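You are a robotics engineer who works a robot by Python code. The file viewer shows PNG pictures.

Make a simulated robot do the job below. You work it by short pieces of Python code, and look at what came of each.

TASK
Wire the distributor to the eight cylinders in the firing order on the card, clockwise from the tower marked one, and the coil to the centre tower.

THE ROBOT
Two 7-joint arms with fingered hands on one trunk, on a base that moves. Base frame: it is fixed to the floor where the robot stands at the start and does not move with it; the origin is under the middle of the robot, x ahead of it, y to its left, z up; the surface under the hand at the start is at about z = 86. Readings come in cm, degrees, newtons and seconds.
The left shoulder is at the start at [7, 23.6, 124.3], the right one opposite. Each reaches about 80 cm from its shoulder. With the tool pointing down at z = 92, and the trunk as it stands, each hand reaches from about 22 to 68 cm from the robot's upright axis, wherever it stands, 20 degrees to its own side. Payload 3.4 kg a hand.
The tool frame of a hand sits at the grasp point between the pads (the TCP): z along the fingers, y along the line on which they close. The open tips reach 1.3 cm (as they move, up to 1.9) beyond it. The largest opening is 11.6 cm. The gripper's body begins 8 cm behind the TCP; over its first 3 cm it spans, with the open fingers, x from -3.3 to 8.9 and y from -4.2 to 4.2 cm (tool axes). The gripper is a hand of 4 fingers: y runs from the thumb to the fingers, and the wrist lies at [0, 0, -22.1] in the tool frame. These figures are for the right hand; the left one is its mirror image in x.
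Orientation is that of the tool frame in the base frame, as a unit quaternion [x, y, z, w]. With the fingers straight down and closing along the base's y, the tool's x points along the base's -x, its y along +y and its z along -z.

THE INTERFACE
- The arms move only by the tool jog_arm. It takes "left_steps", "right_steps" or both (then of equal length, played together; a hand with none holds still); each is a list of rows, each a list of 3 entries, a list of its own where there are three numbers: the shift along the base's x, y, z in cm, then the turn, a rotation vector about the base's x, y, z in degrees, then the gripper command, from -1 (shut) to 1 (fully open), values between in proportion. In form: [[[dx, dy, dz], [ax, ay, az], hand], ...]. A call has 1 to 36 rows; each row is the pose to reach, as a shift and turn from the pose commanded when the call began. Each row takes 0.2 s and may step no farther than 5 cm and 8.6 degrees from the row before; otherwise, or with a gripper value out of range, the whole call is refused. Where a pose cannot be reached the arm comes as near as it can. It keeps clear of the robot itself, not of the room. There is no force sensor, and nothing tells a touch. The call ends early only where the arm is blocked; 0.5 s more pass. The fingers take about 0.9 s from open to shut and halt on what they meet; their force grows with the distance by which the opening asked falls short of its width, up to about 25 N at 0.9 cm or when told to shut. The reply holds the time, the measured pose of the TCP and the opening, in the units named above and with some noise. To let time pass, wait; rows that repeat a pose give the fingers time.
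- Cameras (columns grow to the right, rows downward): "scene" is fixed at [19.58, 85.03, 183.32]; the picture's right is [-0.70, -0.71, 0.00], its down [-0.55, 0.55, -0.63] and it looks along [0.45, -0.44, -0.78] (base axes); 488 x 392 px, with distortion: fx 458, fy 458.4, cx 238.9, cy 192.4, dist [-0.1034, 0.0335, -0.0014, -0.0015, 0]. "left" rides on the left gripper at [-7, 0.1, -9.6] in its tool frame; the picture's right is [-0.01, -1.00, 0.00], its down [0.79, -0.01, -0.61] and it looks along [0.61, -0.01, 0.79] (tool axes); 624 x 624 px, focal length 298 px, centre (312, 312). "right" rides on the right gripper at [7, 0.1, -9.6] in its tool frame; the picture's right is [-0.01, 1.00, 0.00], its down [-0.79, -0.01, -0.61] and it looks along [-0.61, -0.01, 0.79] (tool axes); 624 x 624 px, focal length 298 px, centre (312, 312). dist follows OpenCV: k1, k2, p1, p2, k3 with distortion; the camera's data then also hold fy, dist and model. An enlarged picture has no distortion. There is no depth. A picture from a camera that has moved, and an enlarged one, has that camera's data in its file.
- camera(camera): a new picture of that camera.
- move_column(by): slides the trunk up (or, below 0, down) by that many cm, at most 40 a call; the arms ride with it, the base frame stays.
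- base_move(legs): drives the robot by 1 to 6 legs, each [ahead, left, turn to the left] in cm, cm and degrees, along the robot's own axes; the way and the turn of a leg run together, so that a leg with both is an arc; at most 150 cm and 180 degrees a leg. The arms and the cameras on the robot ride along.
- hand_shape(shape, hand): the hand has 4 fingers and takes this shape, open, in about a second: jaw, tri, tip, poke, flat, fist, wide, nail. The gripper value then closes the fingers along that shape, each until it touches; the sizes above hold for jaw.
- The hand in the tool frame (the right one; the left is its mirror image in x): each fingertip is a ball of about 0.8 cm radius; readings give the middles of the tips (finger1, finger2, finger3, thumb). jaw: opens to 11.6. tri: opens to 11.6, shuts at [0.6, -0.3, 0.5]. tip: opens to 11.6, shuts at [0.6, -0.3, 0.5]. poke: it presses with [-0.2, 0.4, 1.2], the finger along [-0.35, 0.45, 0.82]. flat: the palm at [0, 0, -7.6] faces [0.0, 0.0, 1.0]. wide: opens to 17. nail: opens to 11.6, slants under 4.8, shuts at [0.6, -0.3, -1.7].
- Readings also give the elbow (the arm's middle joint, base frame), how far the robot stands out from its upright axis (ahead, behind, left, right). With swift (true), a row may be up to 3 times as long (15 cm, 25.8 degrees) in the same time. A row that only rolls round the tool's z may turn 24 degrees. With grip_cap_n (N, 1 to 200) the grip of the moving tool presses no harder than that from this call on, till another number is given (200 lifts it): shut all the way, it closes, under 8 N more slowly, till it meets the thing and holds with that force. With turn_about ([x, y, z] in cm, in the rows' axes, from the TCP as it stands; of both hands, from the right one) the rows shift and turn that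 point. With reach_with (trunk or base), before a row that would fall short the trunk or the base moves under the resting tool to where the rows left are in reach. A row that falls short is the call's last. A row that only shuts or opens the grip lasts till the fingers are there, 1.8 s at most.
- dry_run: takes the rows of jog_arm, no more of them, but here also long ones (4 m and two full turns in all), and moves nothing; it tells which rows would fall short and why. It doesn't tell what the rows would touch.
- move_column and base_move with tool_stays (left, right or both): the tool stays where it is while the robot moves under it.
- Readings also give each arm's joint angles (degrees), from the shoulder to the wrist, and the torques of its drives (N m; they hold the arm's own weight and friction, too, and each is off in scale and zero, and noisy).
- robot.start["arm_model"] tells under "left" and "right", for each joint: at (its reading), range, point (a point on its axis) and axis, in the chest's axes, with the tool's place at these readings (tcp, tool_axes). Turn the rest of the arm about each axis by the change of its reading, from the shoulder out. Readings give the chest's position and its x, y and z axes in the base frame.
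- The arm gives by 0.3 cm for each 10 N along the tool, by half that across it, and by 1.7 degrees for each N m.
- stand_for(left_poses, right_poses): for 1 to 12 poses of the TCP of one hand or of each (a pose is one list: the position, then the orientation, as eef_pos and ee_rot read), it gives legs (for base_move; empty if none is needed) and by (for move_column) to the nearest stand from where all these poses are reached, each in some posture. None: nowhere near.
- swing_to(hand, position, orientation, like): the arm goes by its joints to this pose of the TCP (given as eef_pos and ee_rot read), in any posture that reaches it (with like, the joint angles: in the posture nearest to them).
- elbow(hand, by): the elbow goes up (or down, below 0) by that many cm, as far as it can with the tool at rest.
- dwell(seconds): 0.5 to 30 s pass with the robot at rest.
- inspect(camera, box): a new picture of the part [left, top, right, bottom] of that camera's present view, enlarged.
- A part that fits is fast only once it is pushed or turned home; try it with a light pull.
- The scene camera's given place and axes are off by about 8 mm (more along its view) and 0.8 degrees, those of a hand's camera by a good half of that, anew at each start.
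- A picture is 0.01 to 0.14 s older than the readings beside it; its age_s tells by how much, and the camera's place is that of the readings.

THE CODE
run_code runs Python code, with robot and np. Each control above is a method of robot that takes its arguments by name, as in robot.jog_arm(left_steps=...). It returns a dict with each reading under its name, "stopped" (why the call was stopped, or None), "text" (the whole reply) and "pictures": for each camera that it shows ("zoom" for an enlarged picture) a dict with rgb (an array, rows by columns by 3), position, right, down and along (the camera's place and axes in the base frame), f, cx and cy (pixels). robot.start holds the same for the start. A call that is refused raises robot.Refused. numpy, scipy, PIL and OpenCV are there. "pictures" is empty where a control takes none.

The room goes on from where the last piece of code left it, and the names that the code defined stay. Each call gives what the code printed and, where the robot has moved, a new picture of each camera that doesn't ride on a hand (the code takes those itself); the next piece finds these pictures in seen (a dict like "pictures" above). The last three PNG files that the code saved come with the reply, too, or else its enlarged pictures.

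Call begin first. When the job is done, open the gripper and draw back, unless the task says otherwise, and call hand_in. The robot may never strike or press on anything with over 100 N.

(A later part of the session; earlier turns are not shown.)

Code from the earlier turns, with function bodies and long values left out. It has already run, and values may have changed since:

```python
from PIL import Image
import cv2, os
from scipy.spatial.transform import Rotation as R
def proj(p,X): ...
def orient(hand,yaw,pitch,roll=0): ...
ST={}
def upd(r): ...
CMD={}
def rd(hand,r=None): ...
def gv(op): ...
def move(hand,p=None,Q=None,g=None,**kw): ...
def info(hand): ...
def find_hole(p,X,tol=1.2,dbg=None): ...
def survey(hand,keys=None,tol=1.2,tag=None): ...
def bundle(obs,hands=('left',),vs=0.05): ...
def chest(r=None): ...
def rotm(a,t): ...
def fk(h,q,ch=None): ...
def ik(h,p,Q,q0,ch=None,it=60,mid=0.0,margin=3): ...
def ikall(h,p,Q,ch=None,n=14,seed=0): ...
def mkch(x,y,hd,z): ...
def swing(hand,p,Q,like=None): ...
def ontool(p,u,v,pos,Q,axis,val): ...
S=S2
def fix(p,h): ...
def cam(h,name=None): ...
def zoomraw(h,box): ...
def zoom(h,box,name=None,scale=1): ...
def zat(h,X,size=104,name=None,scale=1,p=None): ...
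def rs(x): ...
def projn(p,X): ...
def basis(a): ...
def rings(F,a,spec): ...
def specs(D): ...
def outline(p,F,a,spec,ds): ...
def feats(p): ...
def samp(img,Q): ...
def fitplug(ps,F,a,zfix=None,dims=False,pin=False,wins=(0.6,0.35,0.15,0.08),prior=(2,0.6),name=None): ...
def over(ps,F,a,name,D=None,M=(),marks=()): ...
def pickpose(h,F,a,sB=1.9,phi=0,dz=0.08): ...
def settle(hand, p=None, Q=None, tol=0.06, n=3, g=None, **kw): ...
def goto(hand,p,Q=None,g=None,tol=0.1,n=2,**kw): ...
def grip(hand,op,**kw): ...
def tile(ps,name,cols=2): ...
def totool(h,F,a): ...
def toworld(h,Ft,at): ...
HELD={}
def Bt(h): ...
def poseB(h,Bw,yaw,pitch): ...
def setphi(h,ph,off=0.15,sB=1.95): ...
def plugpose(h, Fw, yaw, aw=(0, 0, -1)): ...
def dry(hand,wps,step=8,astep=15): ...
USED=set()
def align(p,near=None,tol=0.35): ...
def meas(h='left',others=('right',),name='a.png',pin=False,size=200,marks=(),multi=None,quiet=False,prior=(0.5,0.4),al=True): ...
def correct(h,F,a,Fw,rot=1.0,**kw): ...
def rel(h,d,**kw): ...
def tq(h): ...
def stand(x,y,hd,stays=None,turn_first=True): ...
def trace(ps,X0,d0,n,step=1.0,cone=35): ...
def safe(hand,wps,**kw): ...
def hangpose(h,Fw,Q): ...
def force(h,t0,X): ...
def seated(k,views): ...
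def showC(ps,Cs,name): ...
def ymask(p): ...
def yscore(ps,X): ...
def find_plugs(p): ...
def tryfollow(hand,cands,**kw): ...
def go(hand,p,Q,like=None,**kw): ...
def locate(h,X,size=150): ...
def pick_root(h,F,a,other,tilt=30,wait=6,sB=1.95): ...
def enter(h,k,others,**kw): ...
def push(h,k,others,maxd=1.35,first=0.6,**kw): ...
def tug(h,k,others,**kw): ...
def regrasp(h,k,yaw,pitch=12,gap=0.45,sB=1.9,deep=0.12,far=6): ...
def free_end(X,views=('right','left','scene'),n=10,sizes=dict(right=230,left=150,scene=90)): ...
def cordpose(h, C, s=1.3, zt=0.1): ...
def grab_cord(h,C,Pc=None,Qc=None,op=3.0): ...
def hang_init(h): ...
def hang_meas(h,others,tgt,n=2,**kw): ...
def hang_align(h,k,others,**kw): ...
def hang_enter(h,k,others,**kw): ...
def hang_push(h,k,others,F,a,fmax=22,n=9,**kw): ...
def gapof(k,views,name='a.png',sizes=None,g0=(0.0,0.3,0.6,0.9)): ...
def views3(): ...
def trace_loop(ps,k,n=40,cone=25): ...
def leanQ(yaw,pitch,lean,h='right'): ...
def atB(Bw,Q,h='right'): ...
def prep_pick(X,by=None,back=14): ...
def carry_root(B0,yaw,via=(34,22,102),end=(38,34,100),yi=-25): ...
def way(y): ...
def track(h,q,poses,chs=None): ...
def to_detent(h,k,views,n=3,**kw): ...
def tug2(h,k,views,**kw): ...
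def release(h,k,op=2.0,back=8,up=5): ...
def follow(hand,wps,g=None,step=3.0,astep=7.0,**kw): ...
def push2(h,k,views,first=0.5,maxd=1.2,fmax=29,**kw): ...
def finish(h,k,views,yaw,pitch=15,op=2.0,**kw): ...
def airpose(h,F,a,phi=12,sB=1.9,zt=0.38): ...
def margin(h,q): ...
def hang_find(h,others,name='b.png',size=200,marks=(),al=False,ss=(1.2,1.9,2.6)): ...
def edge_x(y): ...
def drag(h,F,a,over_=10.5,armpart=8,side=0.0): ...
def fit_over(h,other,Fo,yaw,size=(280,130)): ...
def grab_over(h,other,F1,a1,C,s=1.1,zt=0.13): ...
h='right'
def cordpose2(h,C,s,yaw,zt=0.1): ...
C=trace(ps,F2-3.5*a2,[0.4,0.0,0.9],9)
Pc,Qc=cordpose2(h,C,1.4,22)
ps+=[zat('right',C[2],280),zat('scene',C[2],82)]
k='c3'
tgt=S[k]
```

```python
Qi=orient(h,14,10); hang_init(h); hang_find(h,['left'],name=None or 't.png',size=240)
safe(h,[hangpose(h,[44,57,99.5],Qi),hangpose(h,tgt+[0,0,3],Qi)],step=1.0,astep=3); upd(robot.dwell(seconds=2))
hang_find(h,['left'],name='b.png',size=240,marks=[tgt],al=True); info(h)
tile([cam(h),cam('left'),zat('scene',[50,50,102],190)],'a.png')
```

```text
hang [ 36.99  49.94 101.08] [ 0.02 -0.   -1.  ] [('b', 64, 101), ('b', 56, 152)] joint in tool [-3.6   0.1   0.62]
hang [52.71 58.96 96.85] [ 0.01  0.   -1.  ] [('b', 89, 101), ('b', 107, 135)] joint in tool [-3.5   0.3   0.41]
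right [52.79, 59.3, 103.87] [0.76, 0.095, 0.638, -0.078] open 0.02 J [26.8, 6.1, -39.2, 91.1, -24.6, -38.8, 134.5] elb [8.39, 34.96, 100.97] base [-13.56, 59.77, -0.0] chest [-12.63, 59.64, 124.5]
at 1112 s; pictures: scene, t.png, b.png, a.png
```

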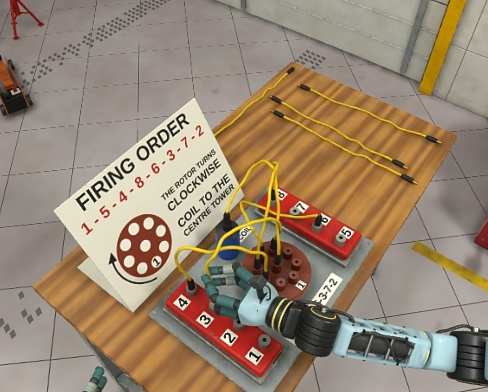

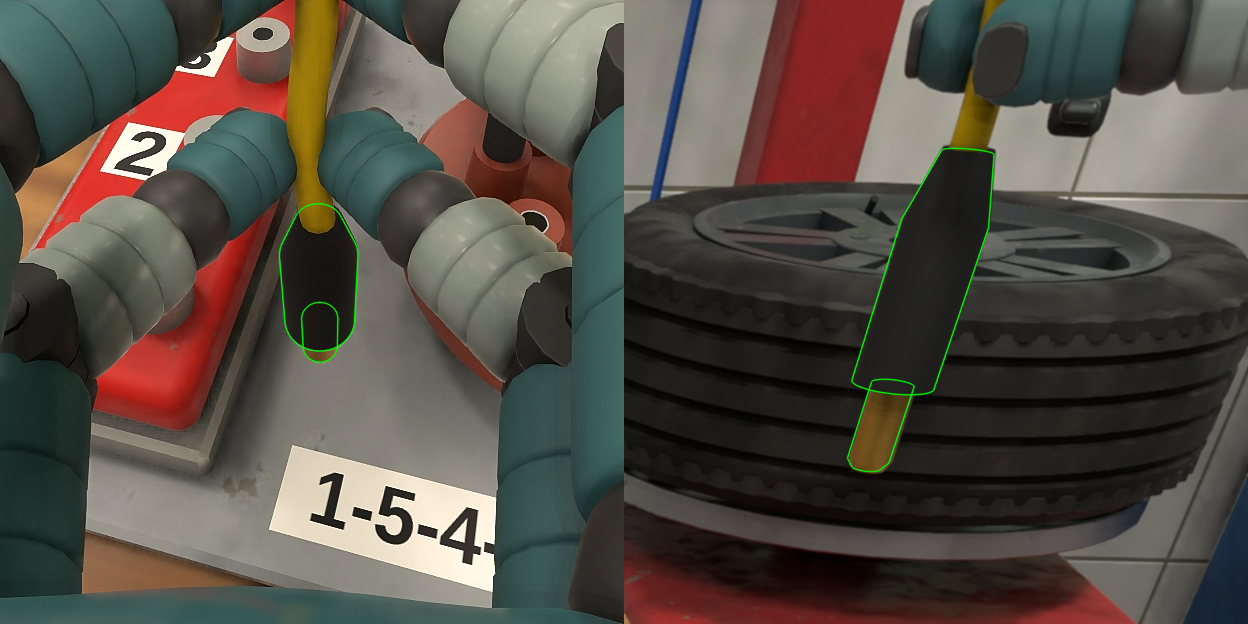

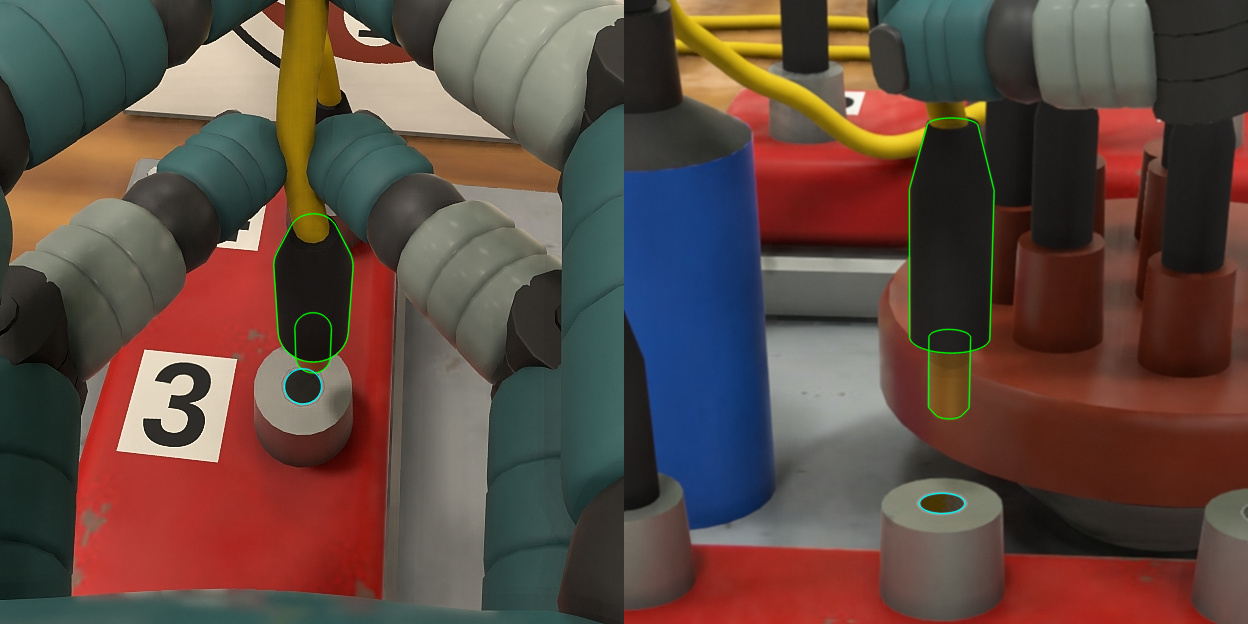

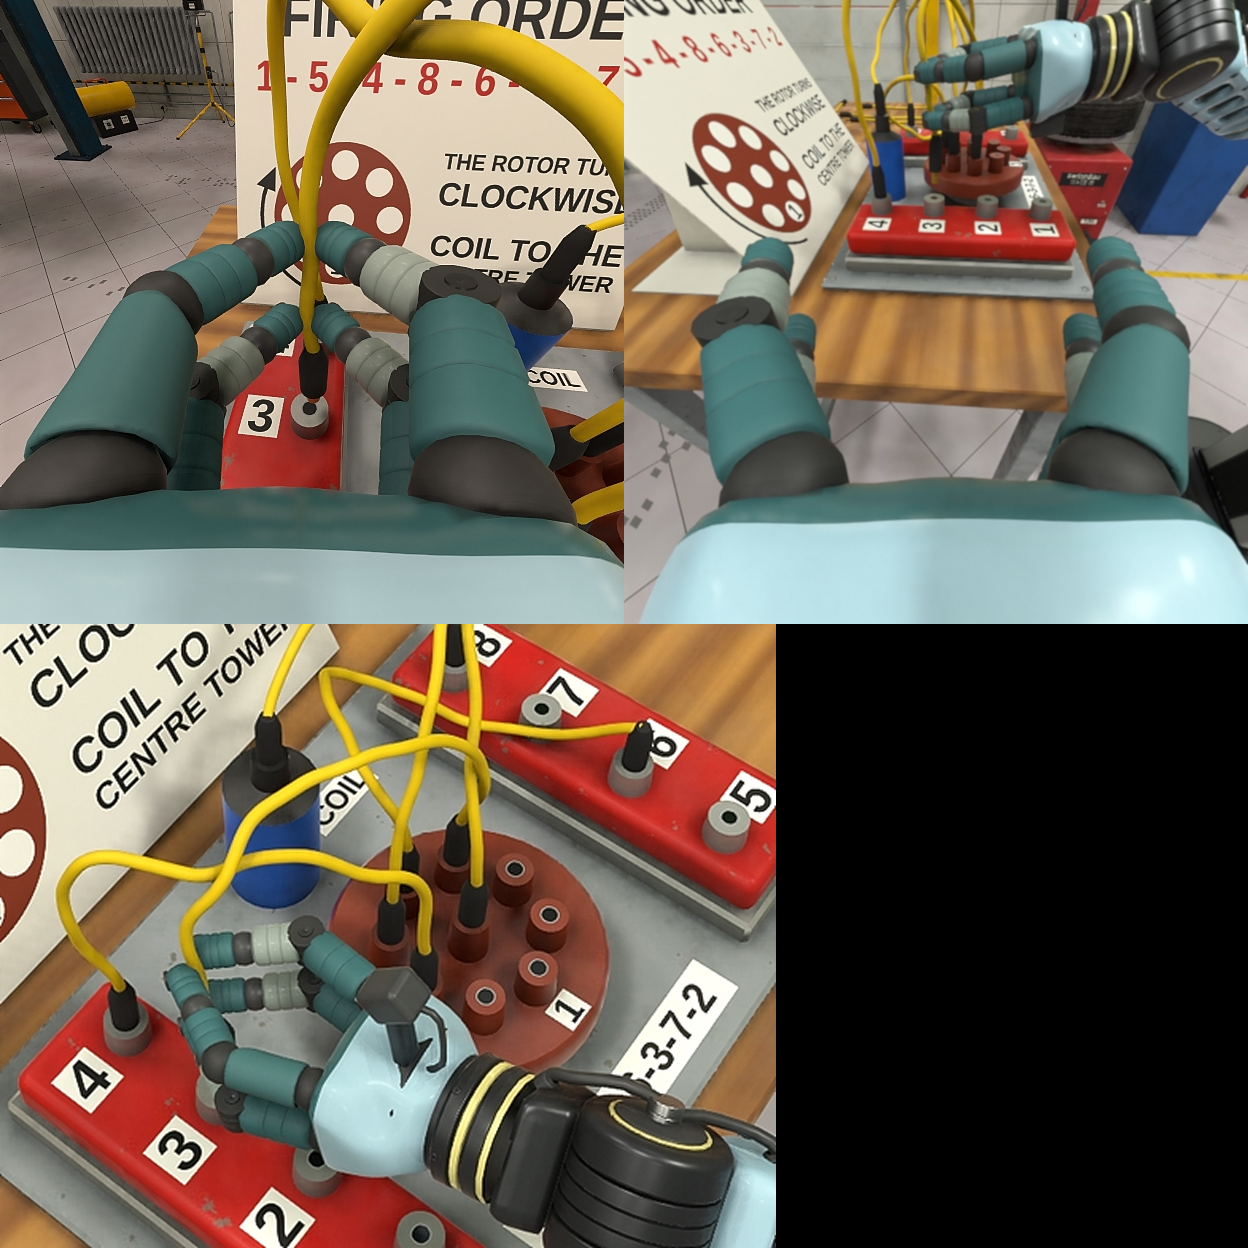

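```python
F,a=hang_enter(h,k,['left'],size=240)
print(tryfollow('left',[[(np.array([46,86,93.]),orient('left',-76,2))],[(np.array([44,85,93.]),orient('left',-74,2))]],step=2.5))
if F[2]-tgt[2]<1.2:
    g=to_detent(h,k,['left']); ST['g0']=g
```

```text
joint err [-0.14 -0.27  3.07] tip err [-0.08 -0.27  1.67] a [ 0.01  0.   -1.  ]
joint err [-0.11  0.17  1.85] tip err [-0.1   0.18  0.45] a [ 0.  0. -1.]
joint err [-0.   -0.01  1.86] tip err [0.04 0.   0.46] a [ 0.01  0.   -1.  ]
face err [-0.04  0.14  1.06] a [ 0.02  0.04 -1.  ] force [ 0.23  0.77 -3.48] defl [ 0.15 -0.07 -0.24]
no: left hand would fall short: row 1, 2 (row 1: the arm is stretched; short by 1.2 cm and 1.0 degrees; the last pose is in reach with the trunk moved by -20.0 cm; with reach
True
gap 1.09 [('b', 111, 142)] [-1.05  1.24 -6.41]
gap 1.05 [('b', 14, 142)] [-1.42  1.75 -8.44]
gap 0.48 [('b', 14, 140)] [-0.63  1.99 -9.61]
at 1123 s; pictures: scene, a.png
```

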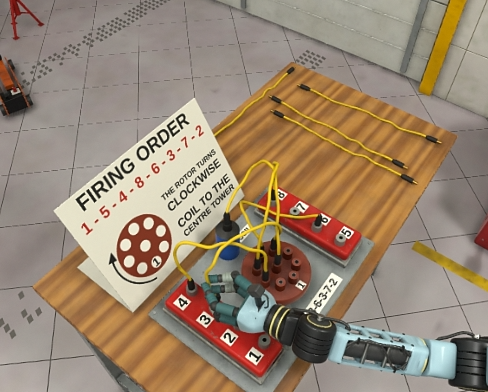

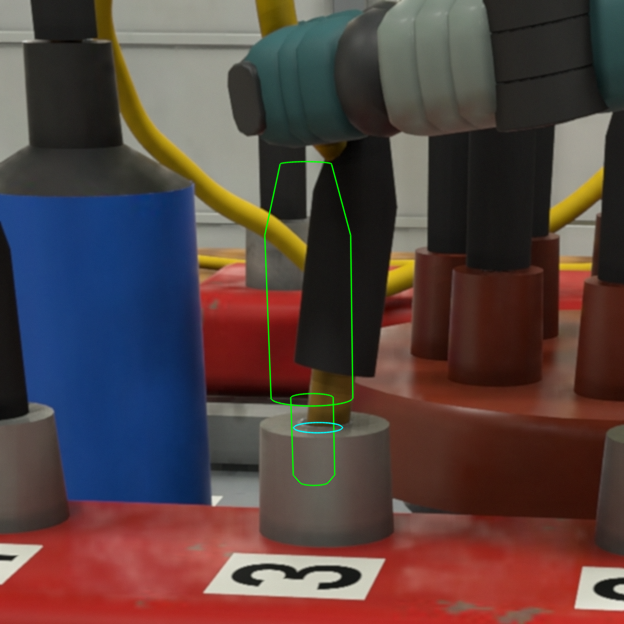

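```python
rel(h,[0,0,2.0],step=0.3); upd(robot.dwell(seconds=2)); print(ST['r'][h+'_fingertips'])
hang_find(h,['left'],name='b.png',size=240,marks=[tgt],al=True); info(h)
```

```text
[[1.86, 1.17, 0.46], [-1.93, 0.96, 0.62], [-1.95, -0.81, 0.53], [1.87, -0.58, 0.57]]
hang [52.54 58.82 95.54] [ 0.   -0.03 -1.  ] [('b', 80, 101), ('b', 109, 143)] joint in tool [-3.38  0.53  0.05]
right [52.92, 59.58, 102.38] [0.76, 0.096, 0.638, -0.079] open 0.02 J [26.5, 5.7, -39.6, 88.5, -27.1, -36.6, 137.1] elb [8.29, 35.02, 100.91] base [-13.56, 59.77, -0.0] chest [-12.71, 59.67, 124.27]
at 1127 s; pictures: scene, b.png
```

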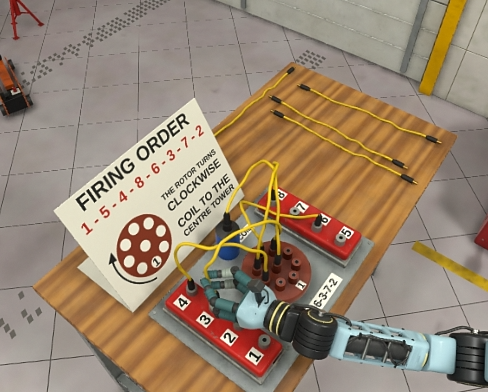

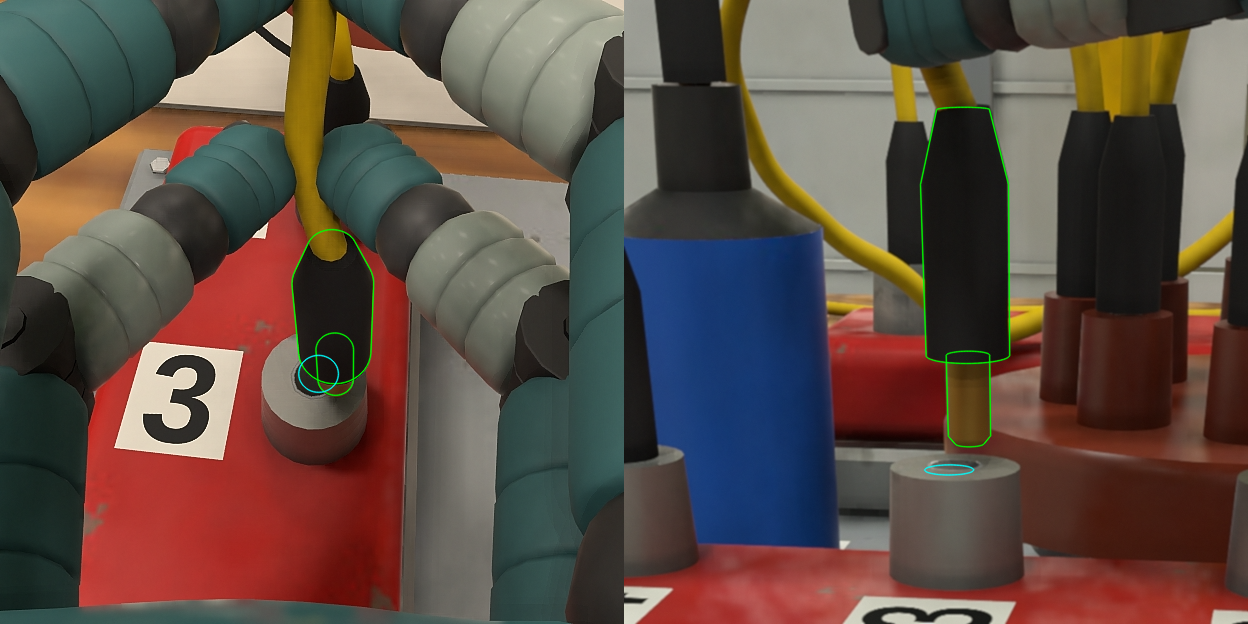

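```python
safe('left',[(np.array([46,84,99.]),orient('left',-77,6))],step=2.5)
def stubQ(h,yaw,frac=0.7,minpitch=-3):
    Ft,at=HELD[h]; Jt=Ft-3.5*at; v=Jt-(Bt(h)+[0,0,-0.1]); v/=np.linalg.norm(v)
    Q=orient(h,yaw,5); w=Q.apply(v); c=np.cross(w,[0,0,-1]); s=np.linalg.norm(c)
    return R.from_rotvec(frac*c/s*np.arcsin(s))*Q
Qi=stubQ(h,14,0.6); print(Qi.apply([0,0,1]),Qi.apply([1,0,0]))
safe(h,[hangpose(h,tgt+[0,0,2.4],Qi)],step=0.5,astep=3); upd(robot.dwell(seconds=1.5))
hang_find(h,['left'],name='b.png',size=240,marks=[tgt],al=True)
def servo_in(h,k,others,n=7,dz=0.25,**kw):
    tgt=S[k]
    for i in range(n):
        F,a=meas(h,others,marks=[tgt],quiet=True,**kw); J=F-3.5*a; f=force(h,ST['t0'],tgt); g=F[2]-tgt[2]
        T=F+a*1.4; M=F+a*g/max(-a[2],0.5)   # where the axis meets the mouth
        print('gap %.2f'%g,'mouth err',(M-tgt)[:2].round(2),'a',a[:2].round(3),'f',f.round(1))
        if g<0.62 or f[2]<-11: return g
        e=np.clip(3.5*a[:2]*0.8,-0.35,0.35)
        if np.linalg.norm(a[:2])>0.06: rel(h,[e[0],e[1],0.05],step=0.15)
        else: rel(h,[e[0],e[1],-dz],step=0.15)
    return g
F,a=hang_enter(h,k,['left'],size=240)
g=servo_in(h,k,['left'],size=240)
```

```text
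[0.97 0.24 0.09] [-0.03 -0.22  0.98]
hang [52.77 59.55 96.04] [ 0.01  0.02 -1.  ] [('b', 93, 113), ('b', 120, 135)] joint in tool [-3.32  0.45  0.13]
joint err [-0.16  0.25  2.2 ] tip err [-0.12  0.2   0.8 ] a [ 0.01 -0.01 -1.  ]
joint err [-0.06 -0.12  1.91] tip err [ 0.02 -0.17  0.51] a [ 0.02 -0.01 -1.  ]
joint err [-0.09  0.02  1.8 ] tip err [ 0.01 -0.07  0.4 ] a [ 0.02 -0.01 -1.  ]
OFF right 0.89 0.3 None ["right hand out of reach, approached as far as the arm can: row 8 (row 8: the arm would meet the robot's body; short by 0.4 cm and 0.0 degrees)"]
right [52.71, 58.96, 102.41] [0.677, 0.016, 0.717, -0.164] open 0.02 J [14.1, -8.2, -22.8, 82.4, -72.0, -10.4, 170.4] elb [3.33, 40.97, 98.89] base [-13.56, 59.77, -0.0] chest [-12.72, 59.7, 124.26]
face err [0.06 0.16 1.65] a [ 0.01  0.   -1.  ] force [ 0.23 -0.23  0.53] defl [-0.15 -0.02 -0.2 ]
gap 1.64 mouth err [0.09 0.16] a [0.01 0.01] f [ 0.2 -0.2  0.5]
gap 1.64 mouth err [0.11 0.12] a [ 0.01 -0.01] f [ 0.3 -0.   0.4]
OFF right 0.5 0.0 None ["right hand out of reach, approached as far as the arm can: row 2 (row 2: the arm would meet the robot's body; short by 0.3 cm and 0.0 degrees)"]
right [52.71, 58.96, 102.41] [0.677, 0.016, 0.717, -0.164] open 0.02 J [14.1, -8.2, -22.8, 82.4, -72.0, -10.4, 170.4] elb [3.33, 40.97, 98.89] base [-13.56, 59.77, -0.0] chest [-12.72, 59.7, 124.26]
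gap 1.65 mouth err [0.13 0.13] a [ 0.02 -0.  ] f [ 0.4  0.1 -0.2]
gap 1.65 mouth err [0.13 0.13] a [ 0.02 -0.  ] f [0.1 0.1 0.1]
gap 1.64 mouth err [0.12 0.14] a [ 0.02 -0.  ] f [ 0.   0.4 -0.3]
gap 1.64 mouth err [0.13 0.11] a [ 0.02 -0.01] f [ 0.5 -0.1  0.1]
gap 1.65 mouth err [0.12 0.14] a [0.02 0.  ] f [ 0.2 -0.1  0.9]
OFF right 1.28 0.0 None ["right hand out of reach, approached as far as the arm can: row 2 (row 2: the arm would meet the robot's body; short by 0.3 cm and 0.0 degrees)"]
right [52.71, 58.96, 102.41] [0.677, 0.016, 0.717, -0.164] open 0.02 J [14.1, -8.2, -22.8, 82.4, -72.0, -10.4, 170.4] elb [3.33, 40.97, 98.89] base [-13.56, 59.77, -0.0] chest [-12.72, 59.7, 124.26]
at 1145 s; pictures: scene, b.png, a.png
```

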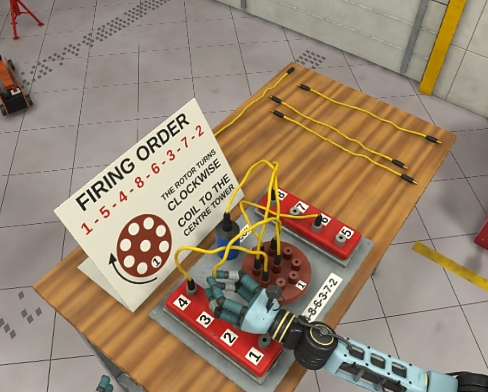

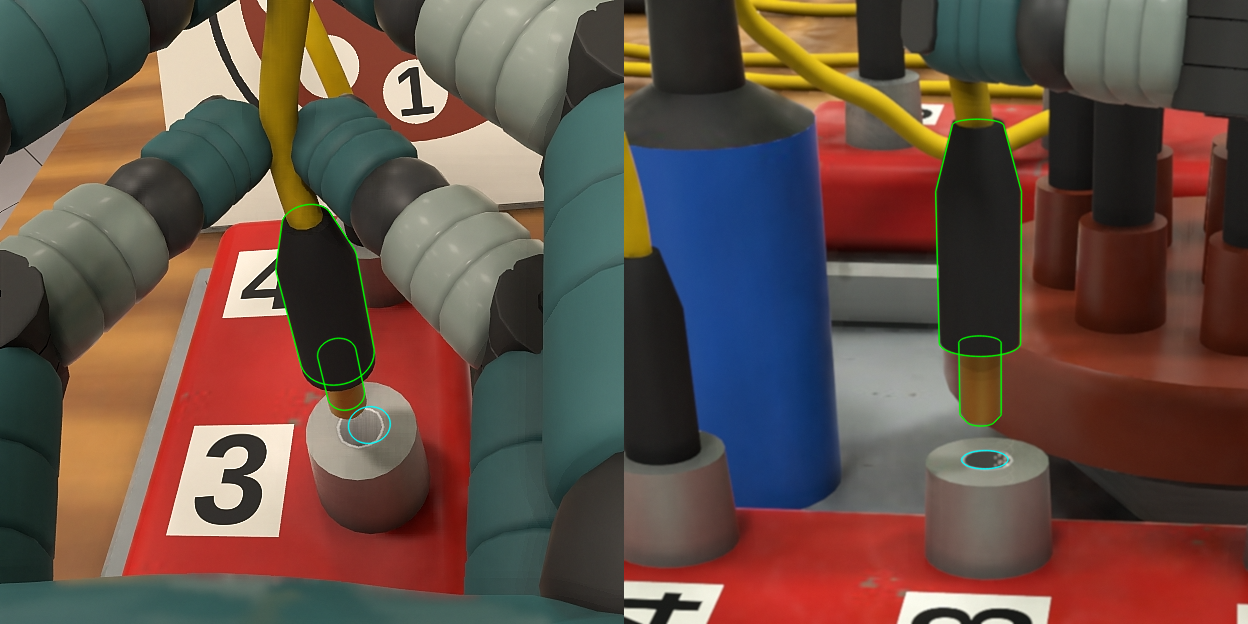

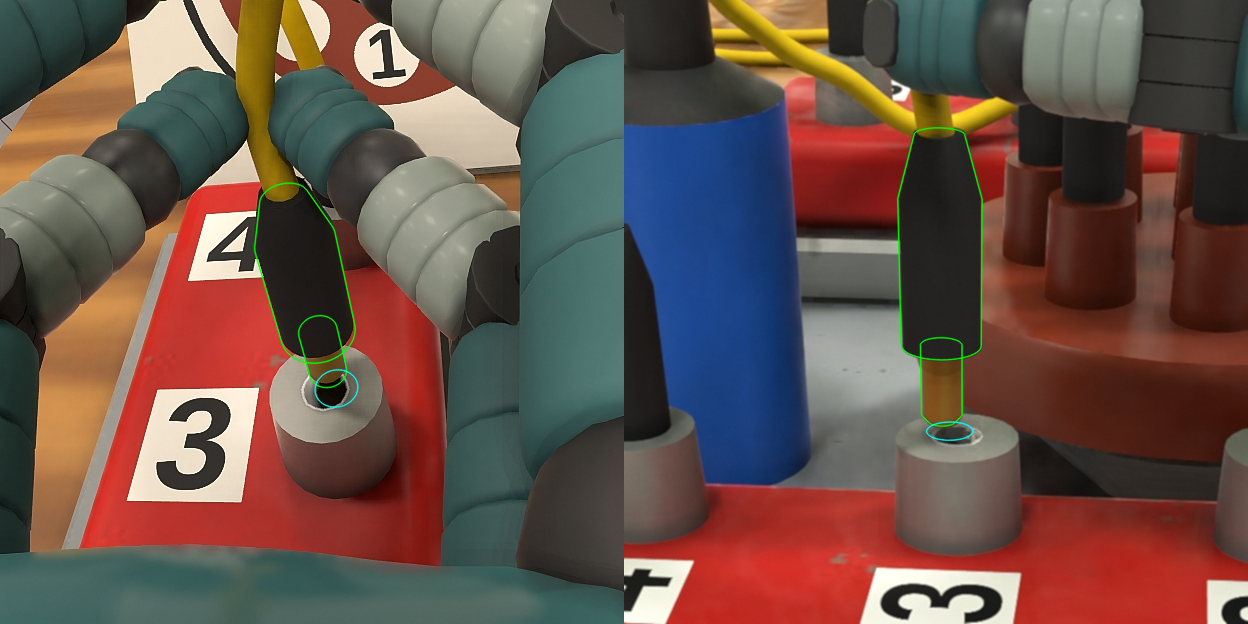

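```python
print([p.get('shift') for p in ST['ps']])
rel(h,[0,0,1.0],step=0.4)
stand(-13,54,-4,stays='both'); info(h); info('left')
```

```text
[None, None]
base [-13.56, 59.77, -0.0] L [45.99, 84.11, 99.32] R [52.61, 59.04, 103.29]
right [52.61, 59.04, 103.29] [0.677, 0.016, 0.717, -0.164] open 0.02 J [14.2, -8.2, -22.8, 84.0, -64.1, -11.1, 162.4] elb [3.18, 41.05, 98.72] base [-13.56, 59.77, -0.0] chest [-12.73, 59.7, 124.32]
left [45.99, 84.11, 99.32] [0.463, 0.583, -0.416, 0.523] open 11.59 J [44.3, 30.9, -19.2, 37.1, 119.4, -90.2, -9.8] elb [12.36, 96.5, 108.99] base [-13.56, 59.77, -0.0] chest [-12.73, 59.7, 124.32]
at 1147 s; pictures: scene
```

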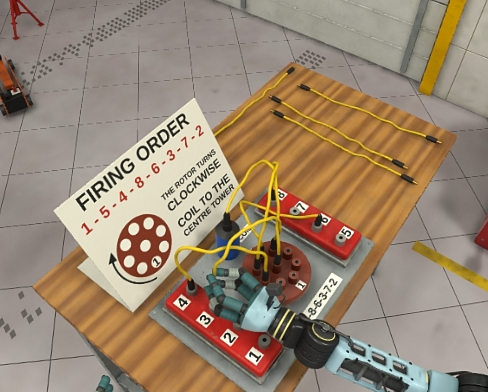

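```python
def ringfit(p,X,radii,tol=0.4,dbg=False):
    feats(p); im=cv2.GaussianBlur(p['rgb'].astype(np.float32),(0,0),1.2); sc=p['f']/((X-p['position'])@p['along'])
    th=np.linspace(0,2*np.pi,72,endpoint=False); U=np.stack([np.cos(th),np.sin(th),0*th],1)
    st=max(1.0,0.02*sc); g=np.arange(-tol*sc,tol*sc+1e-6,st); D=np.stack(np.meshgrid(g,g),-1).reshape(-1,2); tot=np.zeros(len(D))
    for r in radii:
        P=projn(p,X+r*U); T=np.roll(P,-1,0)-np.roll(P,1,0); wl=np.linalg.norm(T,axis=1); N=np.stack([T[:,1],-T[:,0]],1)/wl[:,None]; e=max(1.5,0.03*sc)
        A=P[None]+D[:,None]+e*N[None]; B=P[None]+D[:,None]-e*N[None]
        df=np.sqrt(sum((samp(im[...,c],A)-samp(im[...,c],B))**2 for c in range(3)))
        tot+=np.sqrt(np.minimum(df,60)).mean(1)
    i=tot.argmax(); return D[i],tot[i],sc
ps=[zat('right',tgt+[0,0,1.5],240),zat('left',tgt+[0,0,1.5],104)]
for p in ps:
    print([ (r,round(ringfit(p,tgt,[r])[1],2)) for r in (0.40,0.44,0.48,0.52,1.1,1.15,1.2,1.25,1.3)])
    print([ (r,(ringfit(p,tgt,[r])[0]/ringfit(p,tgt,[r])[2]).round(2).tolist()) for r in (0.44,0.48,1.15,1.2)])
pz=zat('right',S['T2'],150)
print([ (r,round(ringfit(pz,S['T2'],[r])[1],2)) for r in (0.40,0.44,0.48,0.52,0.9,0.95,1.0,1.05,1.1)])
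```

```text
[(0.4, np.float64(7.04)), (0.44, np.float64(7.75)), (0.48, np.float64(6.63)), (0.52, np.float64(4.78)), (1.1, np.float64(4.92)), (1.15, np.float64(6.87)), (1.2, np.float64(6.8)), (1.25, np.float64(4.73)), (1.3, np.float64(4.37))]
[(0.44, [-0.14, -0.14]), (0.48, [-0.12, -0.17]), (1.15, [-0.14, -0.1]), (1.2, [-0.17, -0.12])]
[(0.4, np.float64(7.43)), (0.44, np.float64(7.42)), (0.48, np.float64(6.88)), (0.52, np.float64(5.98)), (1.1, np.float64(4.91)), (1.15, np.float64(6.25)), (1.2, np.float64(7.09)), (1.25, np.float64(6.17)), (1.3, np.float64(4.74))]
[(0.44, [0.12, 0.1]), (0.48, [0.18, 0.08]), (1.15, [0.14, 0.12]), (1.2, [0.14, 0.12])]
[(0.4, np.float64(0.0)), (0.44, np.float64(0.0)), (0.48, np.float64(0.0)), (0.52, np.float64(0.0)), (0.9, np.float64(0.0)), (0.95, np.float64(0.0)), (1.0, np.float64(0.0)), (1.05, np.float64(0.0)), (1.1, np.float64(0.0))]
at 1147 s; pictures: 2424_zoom.png, 2426_zoom.png, 2428_zoom.png
```

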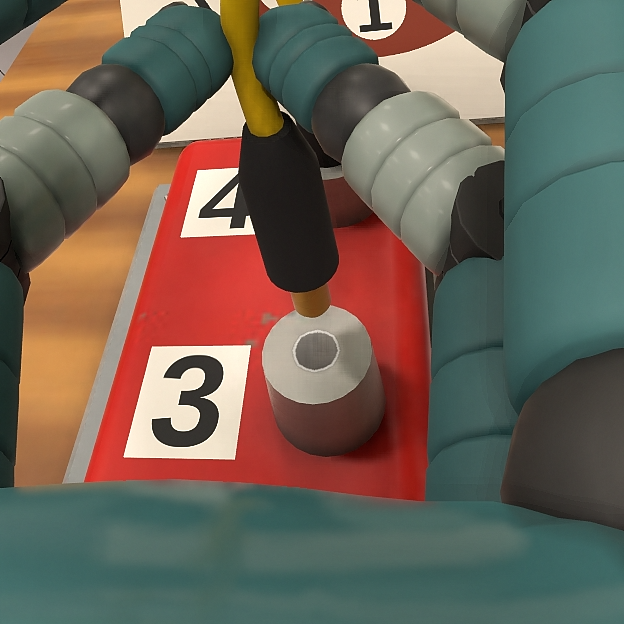

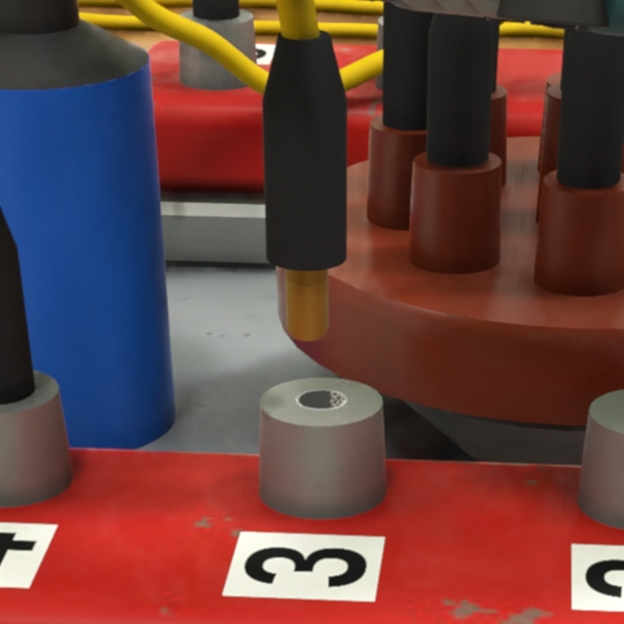

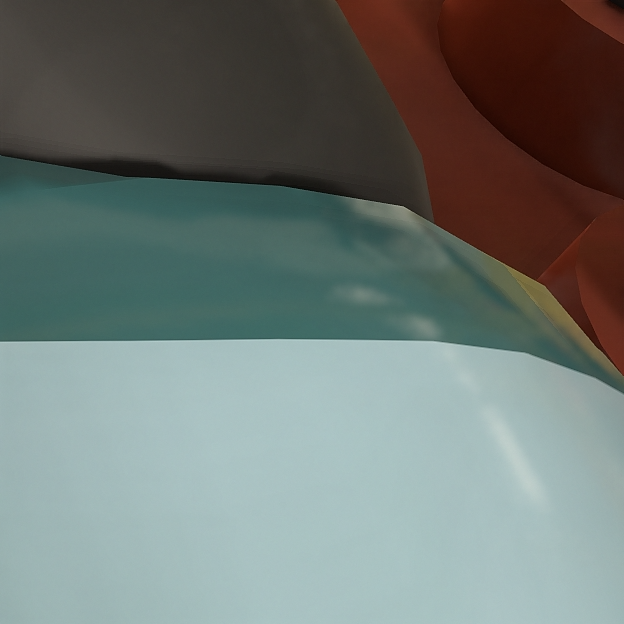

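```python
align_old=align
def align(p,near=None,tol=0.35):
    k=ST.get('k')
    if k is None or not k.startswith('c') or k=='coil': return align_old(p,near,tol)
    X=S[k]; c=proj(p,X); Hh,W=p['rgb'].shape[:2]
    if not(30<c[0]<W-30 and 30<c[1]<Hh-30): p['shift']=None; return p
    d,s,sc=ringfit(p,X,[0.44,1.18] if not ST.get('outer') else [1.18],tol=0.35); d=d/sc
    p['position']=p['position']-d[0]*p['right']-d[1]*p['down']; p['shift']=(round(s,1),d.round(2).tolist()); return p
ST['k']='c3'; ST['outer']=False
Qi=stubQ(h,30,0.45); print(Qi.apply([0,0,1]),Qi.apply([1,0,0]))
print(dry(h,[hangpose(h,tgt+[0,0,2.6],Qi),hangpose(h,tgt+[0,0,0],Qi)]))
safe(h,[hangpose(h,tgt+[0,0,2.6],Qi)],step=0.5,astep=3); upd(robot.dwell(seconds=1.5))
hang_find(h,['left'],name='b.png',size=240,marks=[tgt],al=True); info(h)
F,a=hang_enter(h,k,['left'],size=240); print([p.get('shift') for p in ST['ps']])
g=servo_in(h,k,['left'],size=240,n=5)
```

```text
[0.86 0.5  0.07] [-0.01 -0.11  0.99]
every row is in reach
hang [53.07 59.11 96.53] [ 0.    0.03 -1.  ] [('b', 101, 112), ('b', 122, 136)] joint in tool [-3.33  0.49  0.03]
right [52.75, 59.02, 103.38] [0.666, 0.147, 0.696, -0.223] open 0.02 J [25.3, 13.7, -38.0, 84.2, -38.1, -5.7, 158.6] elb [7.76, 31.09, 100.71] base [-13.56, 59.77, -0.0] chest [-12.62, 59.56, 124.38]
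joint err [ 0.26 -0.23  2.75] tip err [ 0.39 -0.36  1.36] a [ 0.03 -0.03 -1.  ]
joint err [-0.01  0.12  1.89] tip err [0.   0.25 0.49] a [ 0.    0.02 -1.  ]
joint err [-0.03 -0.06  1.8 ] tip err [ 0.03 -0.03  0.4 ] a [ 0.01  0.01 -1.  ]
face err [-0.03 -0.    1.03] a [ 0.03  0.01 -1.  ] force [ 0.75  0.01 -2.35] defl [ 0.12  0.14 -0.34]
[(np.float64(10.5), [-0.25, 0.04]), (np.float64(11.2), [0.15, 0.11])]
gap 1.02 mouth err [ 0.01 -0.01] a [0.03 0.01] f [ 0.7  0.  -2.4]
gap 0.92 mouth err [ 0.01 -0.01] a [0.01 0.02] f [ 0.3 -0.  -4.2]
gap 0.65 mouth err [ 0.02 -0.  ] a [-0.  0.] f [-0.2 -0.1 -3.4]
gap 0.58 mouth err [0. 0.] a [ 0.   -0.01] f [-0.1 -0.  -5.7]
at 1159 s; pictures: scene, b.png, a.png
```

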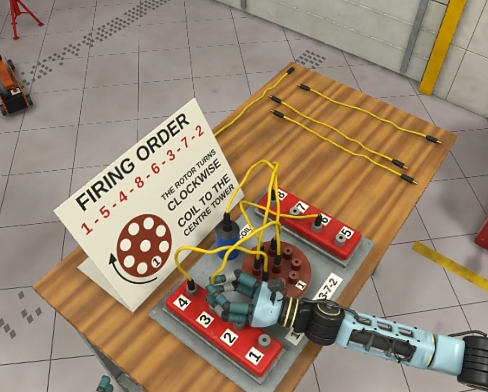

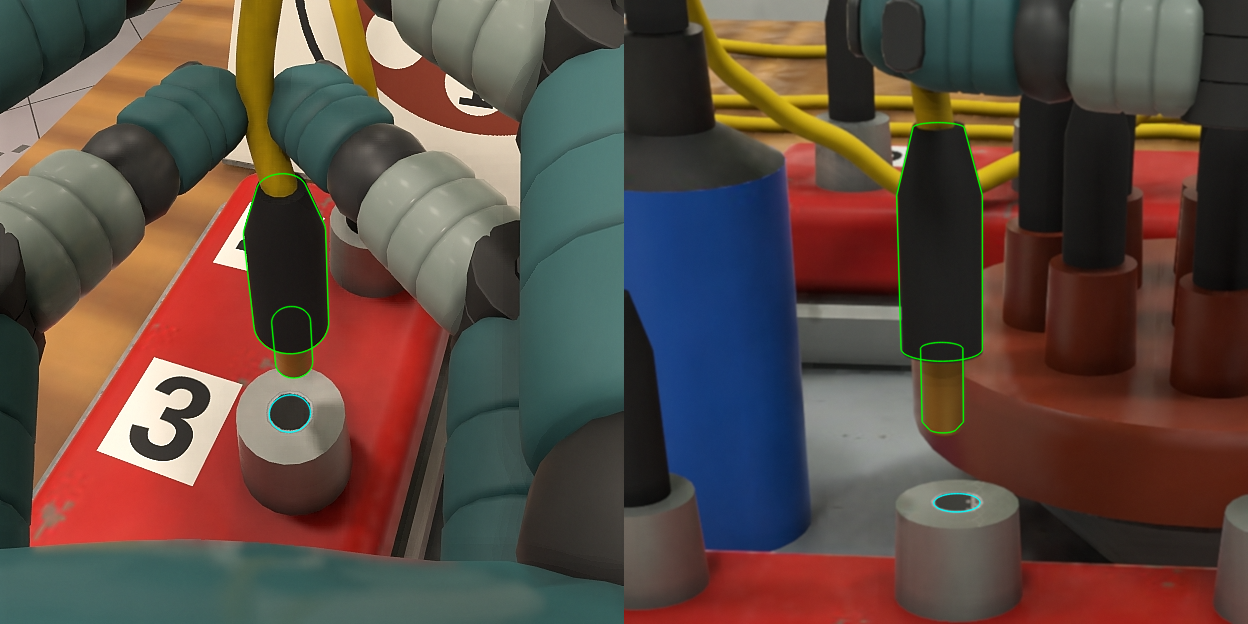

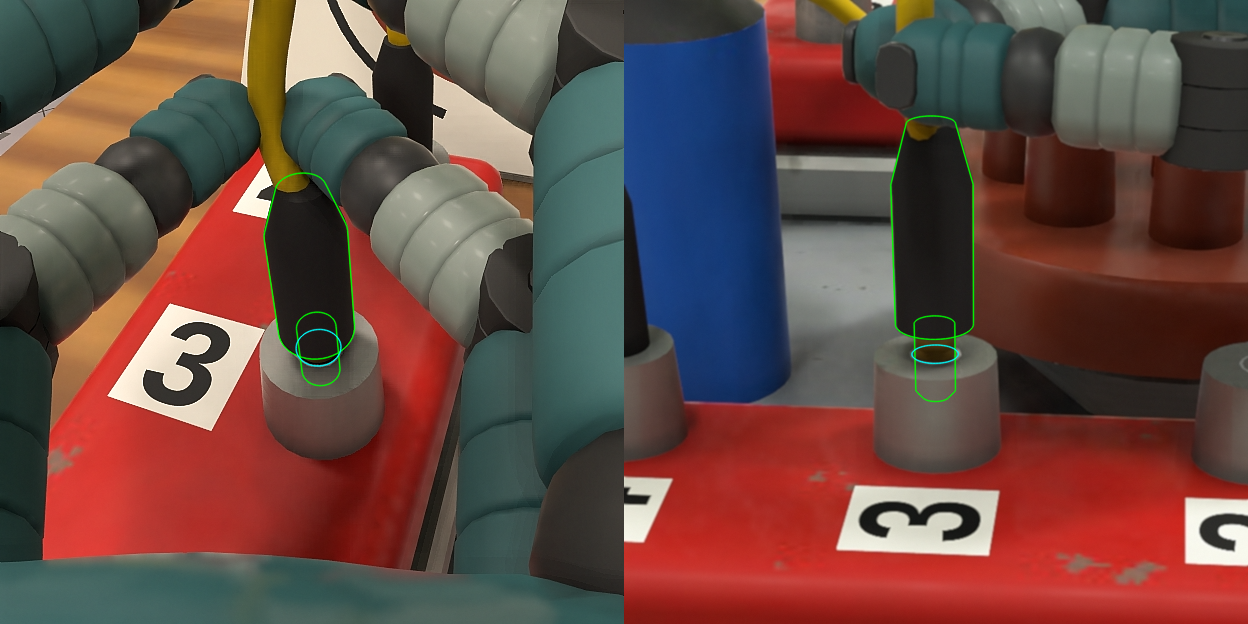

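```python
def regrasp(h,k,yaw,pitch=12,gap=0.45,sB=1.95,deep=0.17,far=6):
    tgt=S[k]; Qi=orient(h,yaw,pitch); d=Qi.apply([0,0,1]); d[2]=0; d/=np.linalg.norm(d)
    P=tgt+[0,0,gap+sB]+deep*d-Qi.apply(Bt(h))
    if far: safe(h,[(P-far*d+[0,0,1.5],Qi),(P-2.5*d+[0,0,0.3],Qi)],step=1.5,astep=4)
    goto(h,P,Qi,step=0.6,tol=0.08)
    z=zat(h,tgt+[0,0,gap+1.5],200); F,a,q=fitplug([z],tgt+[0,0,gap],[0,0,-1],prior=(0.25,0.01),wins=(0.4,0.2,0.1))
    ty=Qi.apply([0,1,0]); e=((F-tgt)@ty) if q[0][1]>35 else 0.0; print('lateral %.2f'%e,q)
    if 0.08<abs(e)<0.5: P=P+e*ty; goto(h,P,Qi,step=0.3,tol=0.08)
    info(h); ST['t0']=tq(h); ST['e0']=CMD[h][0]-rd(h)[0]
    grip(h,0); print(ST['r'][h+'_fingertips'],force(h,ST['t0'],tgt))
    HELD[h]=totool(h,tgt+[0,0,gap],np.array([0,0,-1.]))
ST['g0']=g
print(tryfollow('left',[[(np.array([44,85,94.]),orient('left',-74,2))]],step=2.5))
rel(h,[0,0,0.25]); grip(h,2.6)
regrasp(h,k,25,pitch=12,far=0,gap=g); ST['outer']=True
ok=push2(h,k,['left'],fmax=32,maxd=1.4); i1=np.array(Image.open('a.png'))
print(ok,tug2(h,k,['left'])); tile([i1,np.array(Image.open('a.png')),cam(h),zat('scene',[50,50,102],190)],'a.png')
```

```text
True
lateral -0.18 [('b', 70, 108)]
right [52.91, 59.4, 98.25] [0.759, 0.167, 0.615, -0.135] open 2.78 J [33.6, 18.0, -51.4, 84.4, -16.2, -25.8, 144.2] elb [10.49, 29.76, 103.26] base [-13.56, 59.77, -0.0] chest [-12.62, 59.56, 124.59]
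[[1.93, 0.59, 0.26], [-1.94, 1.39, 0.4], [-1.91, -1.01, 0.34], [1.9, -0.36, 0.22]] [ 0.45 -0.07  0.77]
gap 0.57 [('b', 71, 139)] force [-1.71  2.05 -7.54] defl [ 0.11 -0.09 -0.34] down -0.02
gap 0.53 [('b', 67, 139)] force [ -1.98   3.48 -15.22] defl [ 0.18 -0.11 -0.49] down 0.13
gap 0.47 [('b', 69, 139)] force [ -1.92   4.23 -19.82] defl [ 0.11 -0.26 -0.71] down 0.21
gap -0.08 [('b', 57, 138)] force [ -4.21   4.65 -18.92] defl [ 0.04 -0.11 -0.65] down 0.57
tug: gap -0.10 force [-0.8   0.19  4.55]
True True
at 1173 s; pictures: scene, a.png
```

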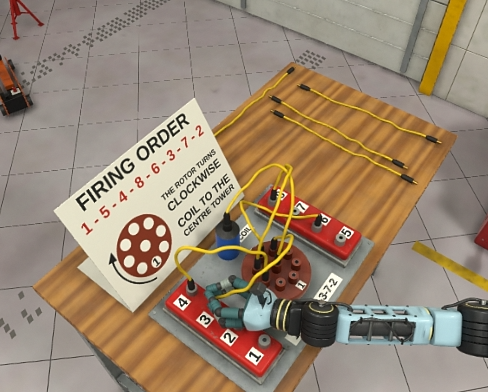

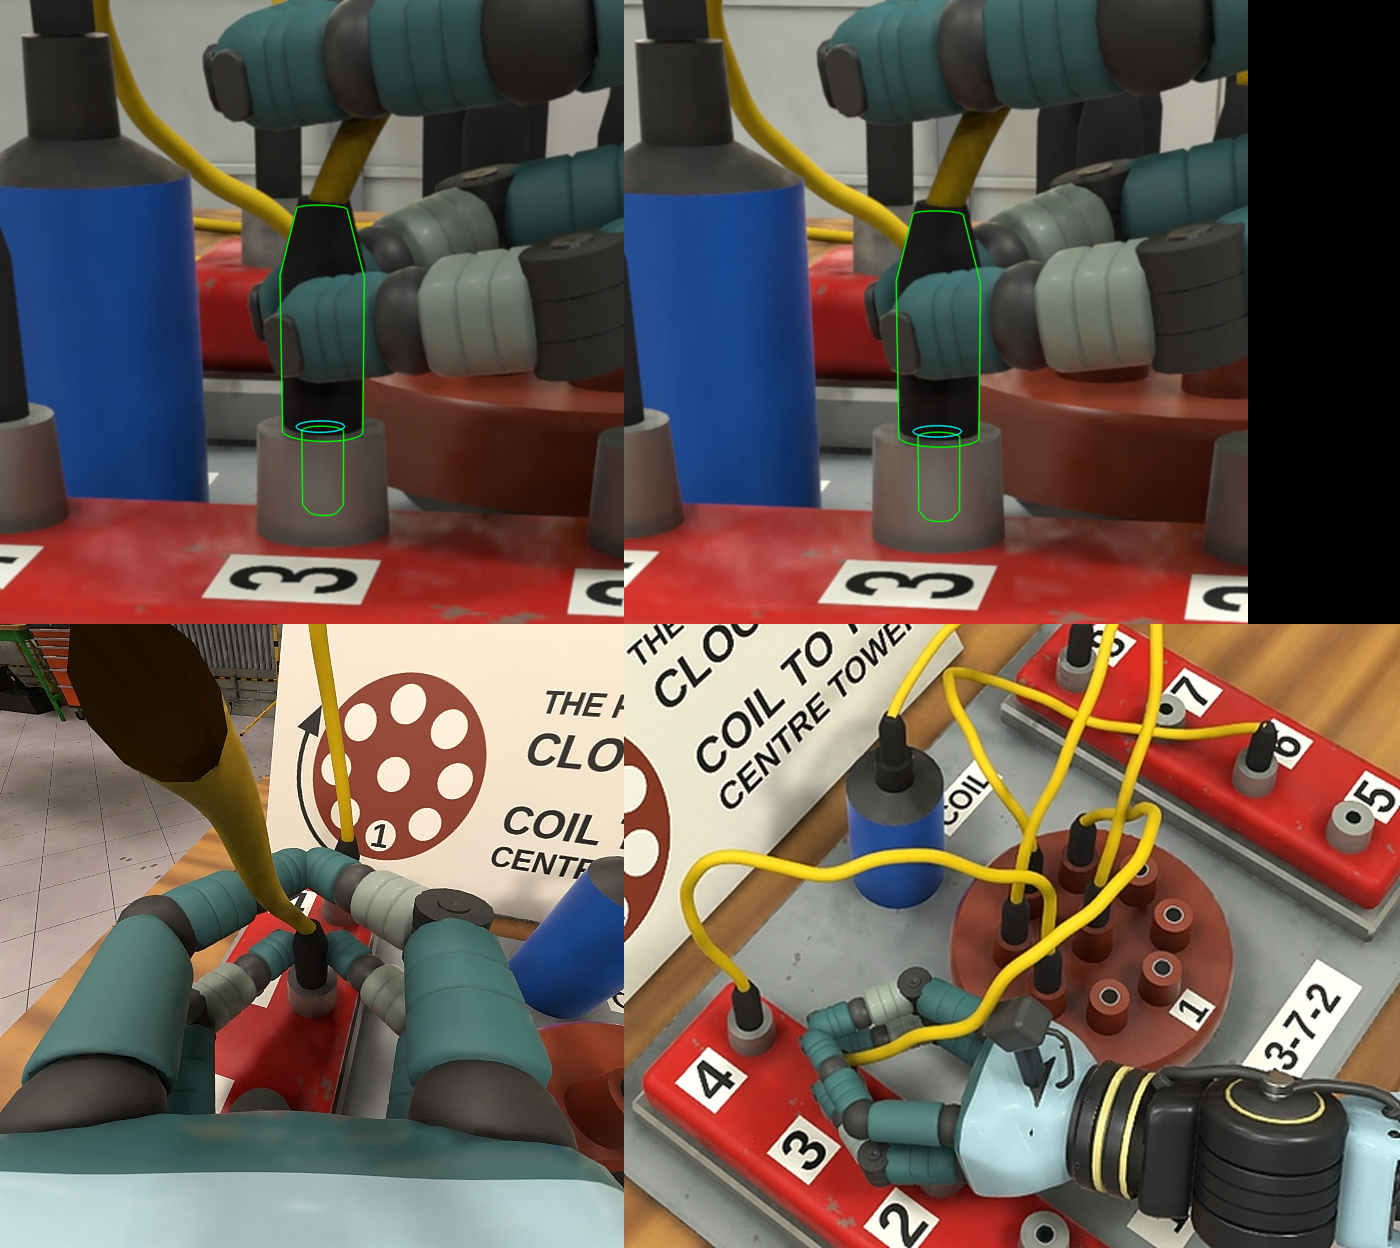

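```python
USED.add('c3'); grip(h,3.5); p0,Q0=CMD[h]
safe(h,[(p0+[0,0,6],orient(h,18,8))],step=0.8,astep=3); grip(h,9)
v1=[cam('left'),zat('scene',[54,50,102],190)]
Q1=orient(h,10,5)
print(dry(h,[(np.array([59,58.5,106.5]),Q1),(np.array([65,57.5,106.5]),Q1)]))
safe(h,[(np.array([59,58.5,106.5]),Q1)],step=0.8,astep=3); upd(robot.dwell(seconds=1))
v2=[cam('left'),zat('scene',[54,50,102],190)]
tile(v1+v2,'a.png')
```

```text
every row is in reach
at 1181 s; pictures: scene, a.png
```

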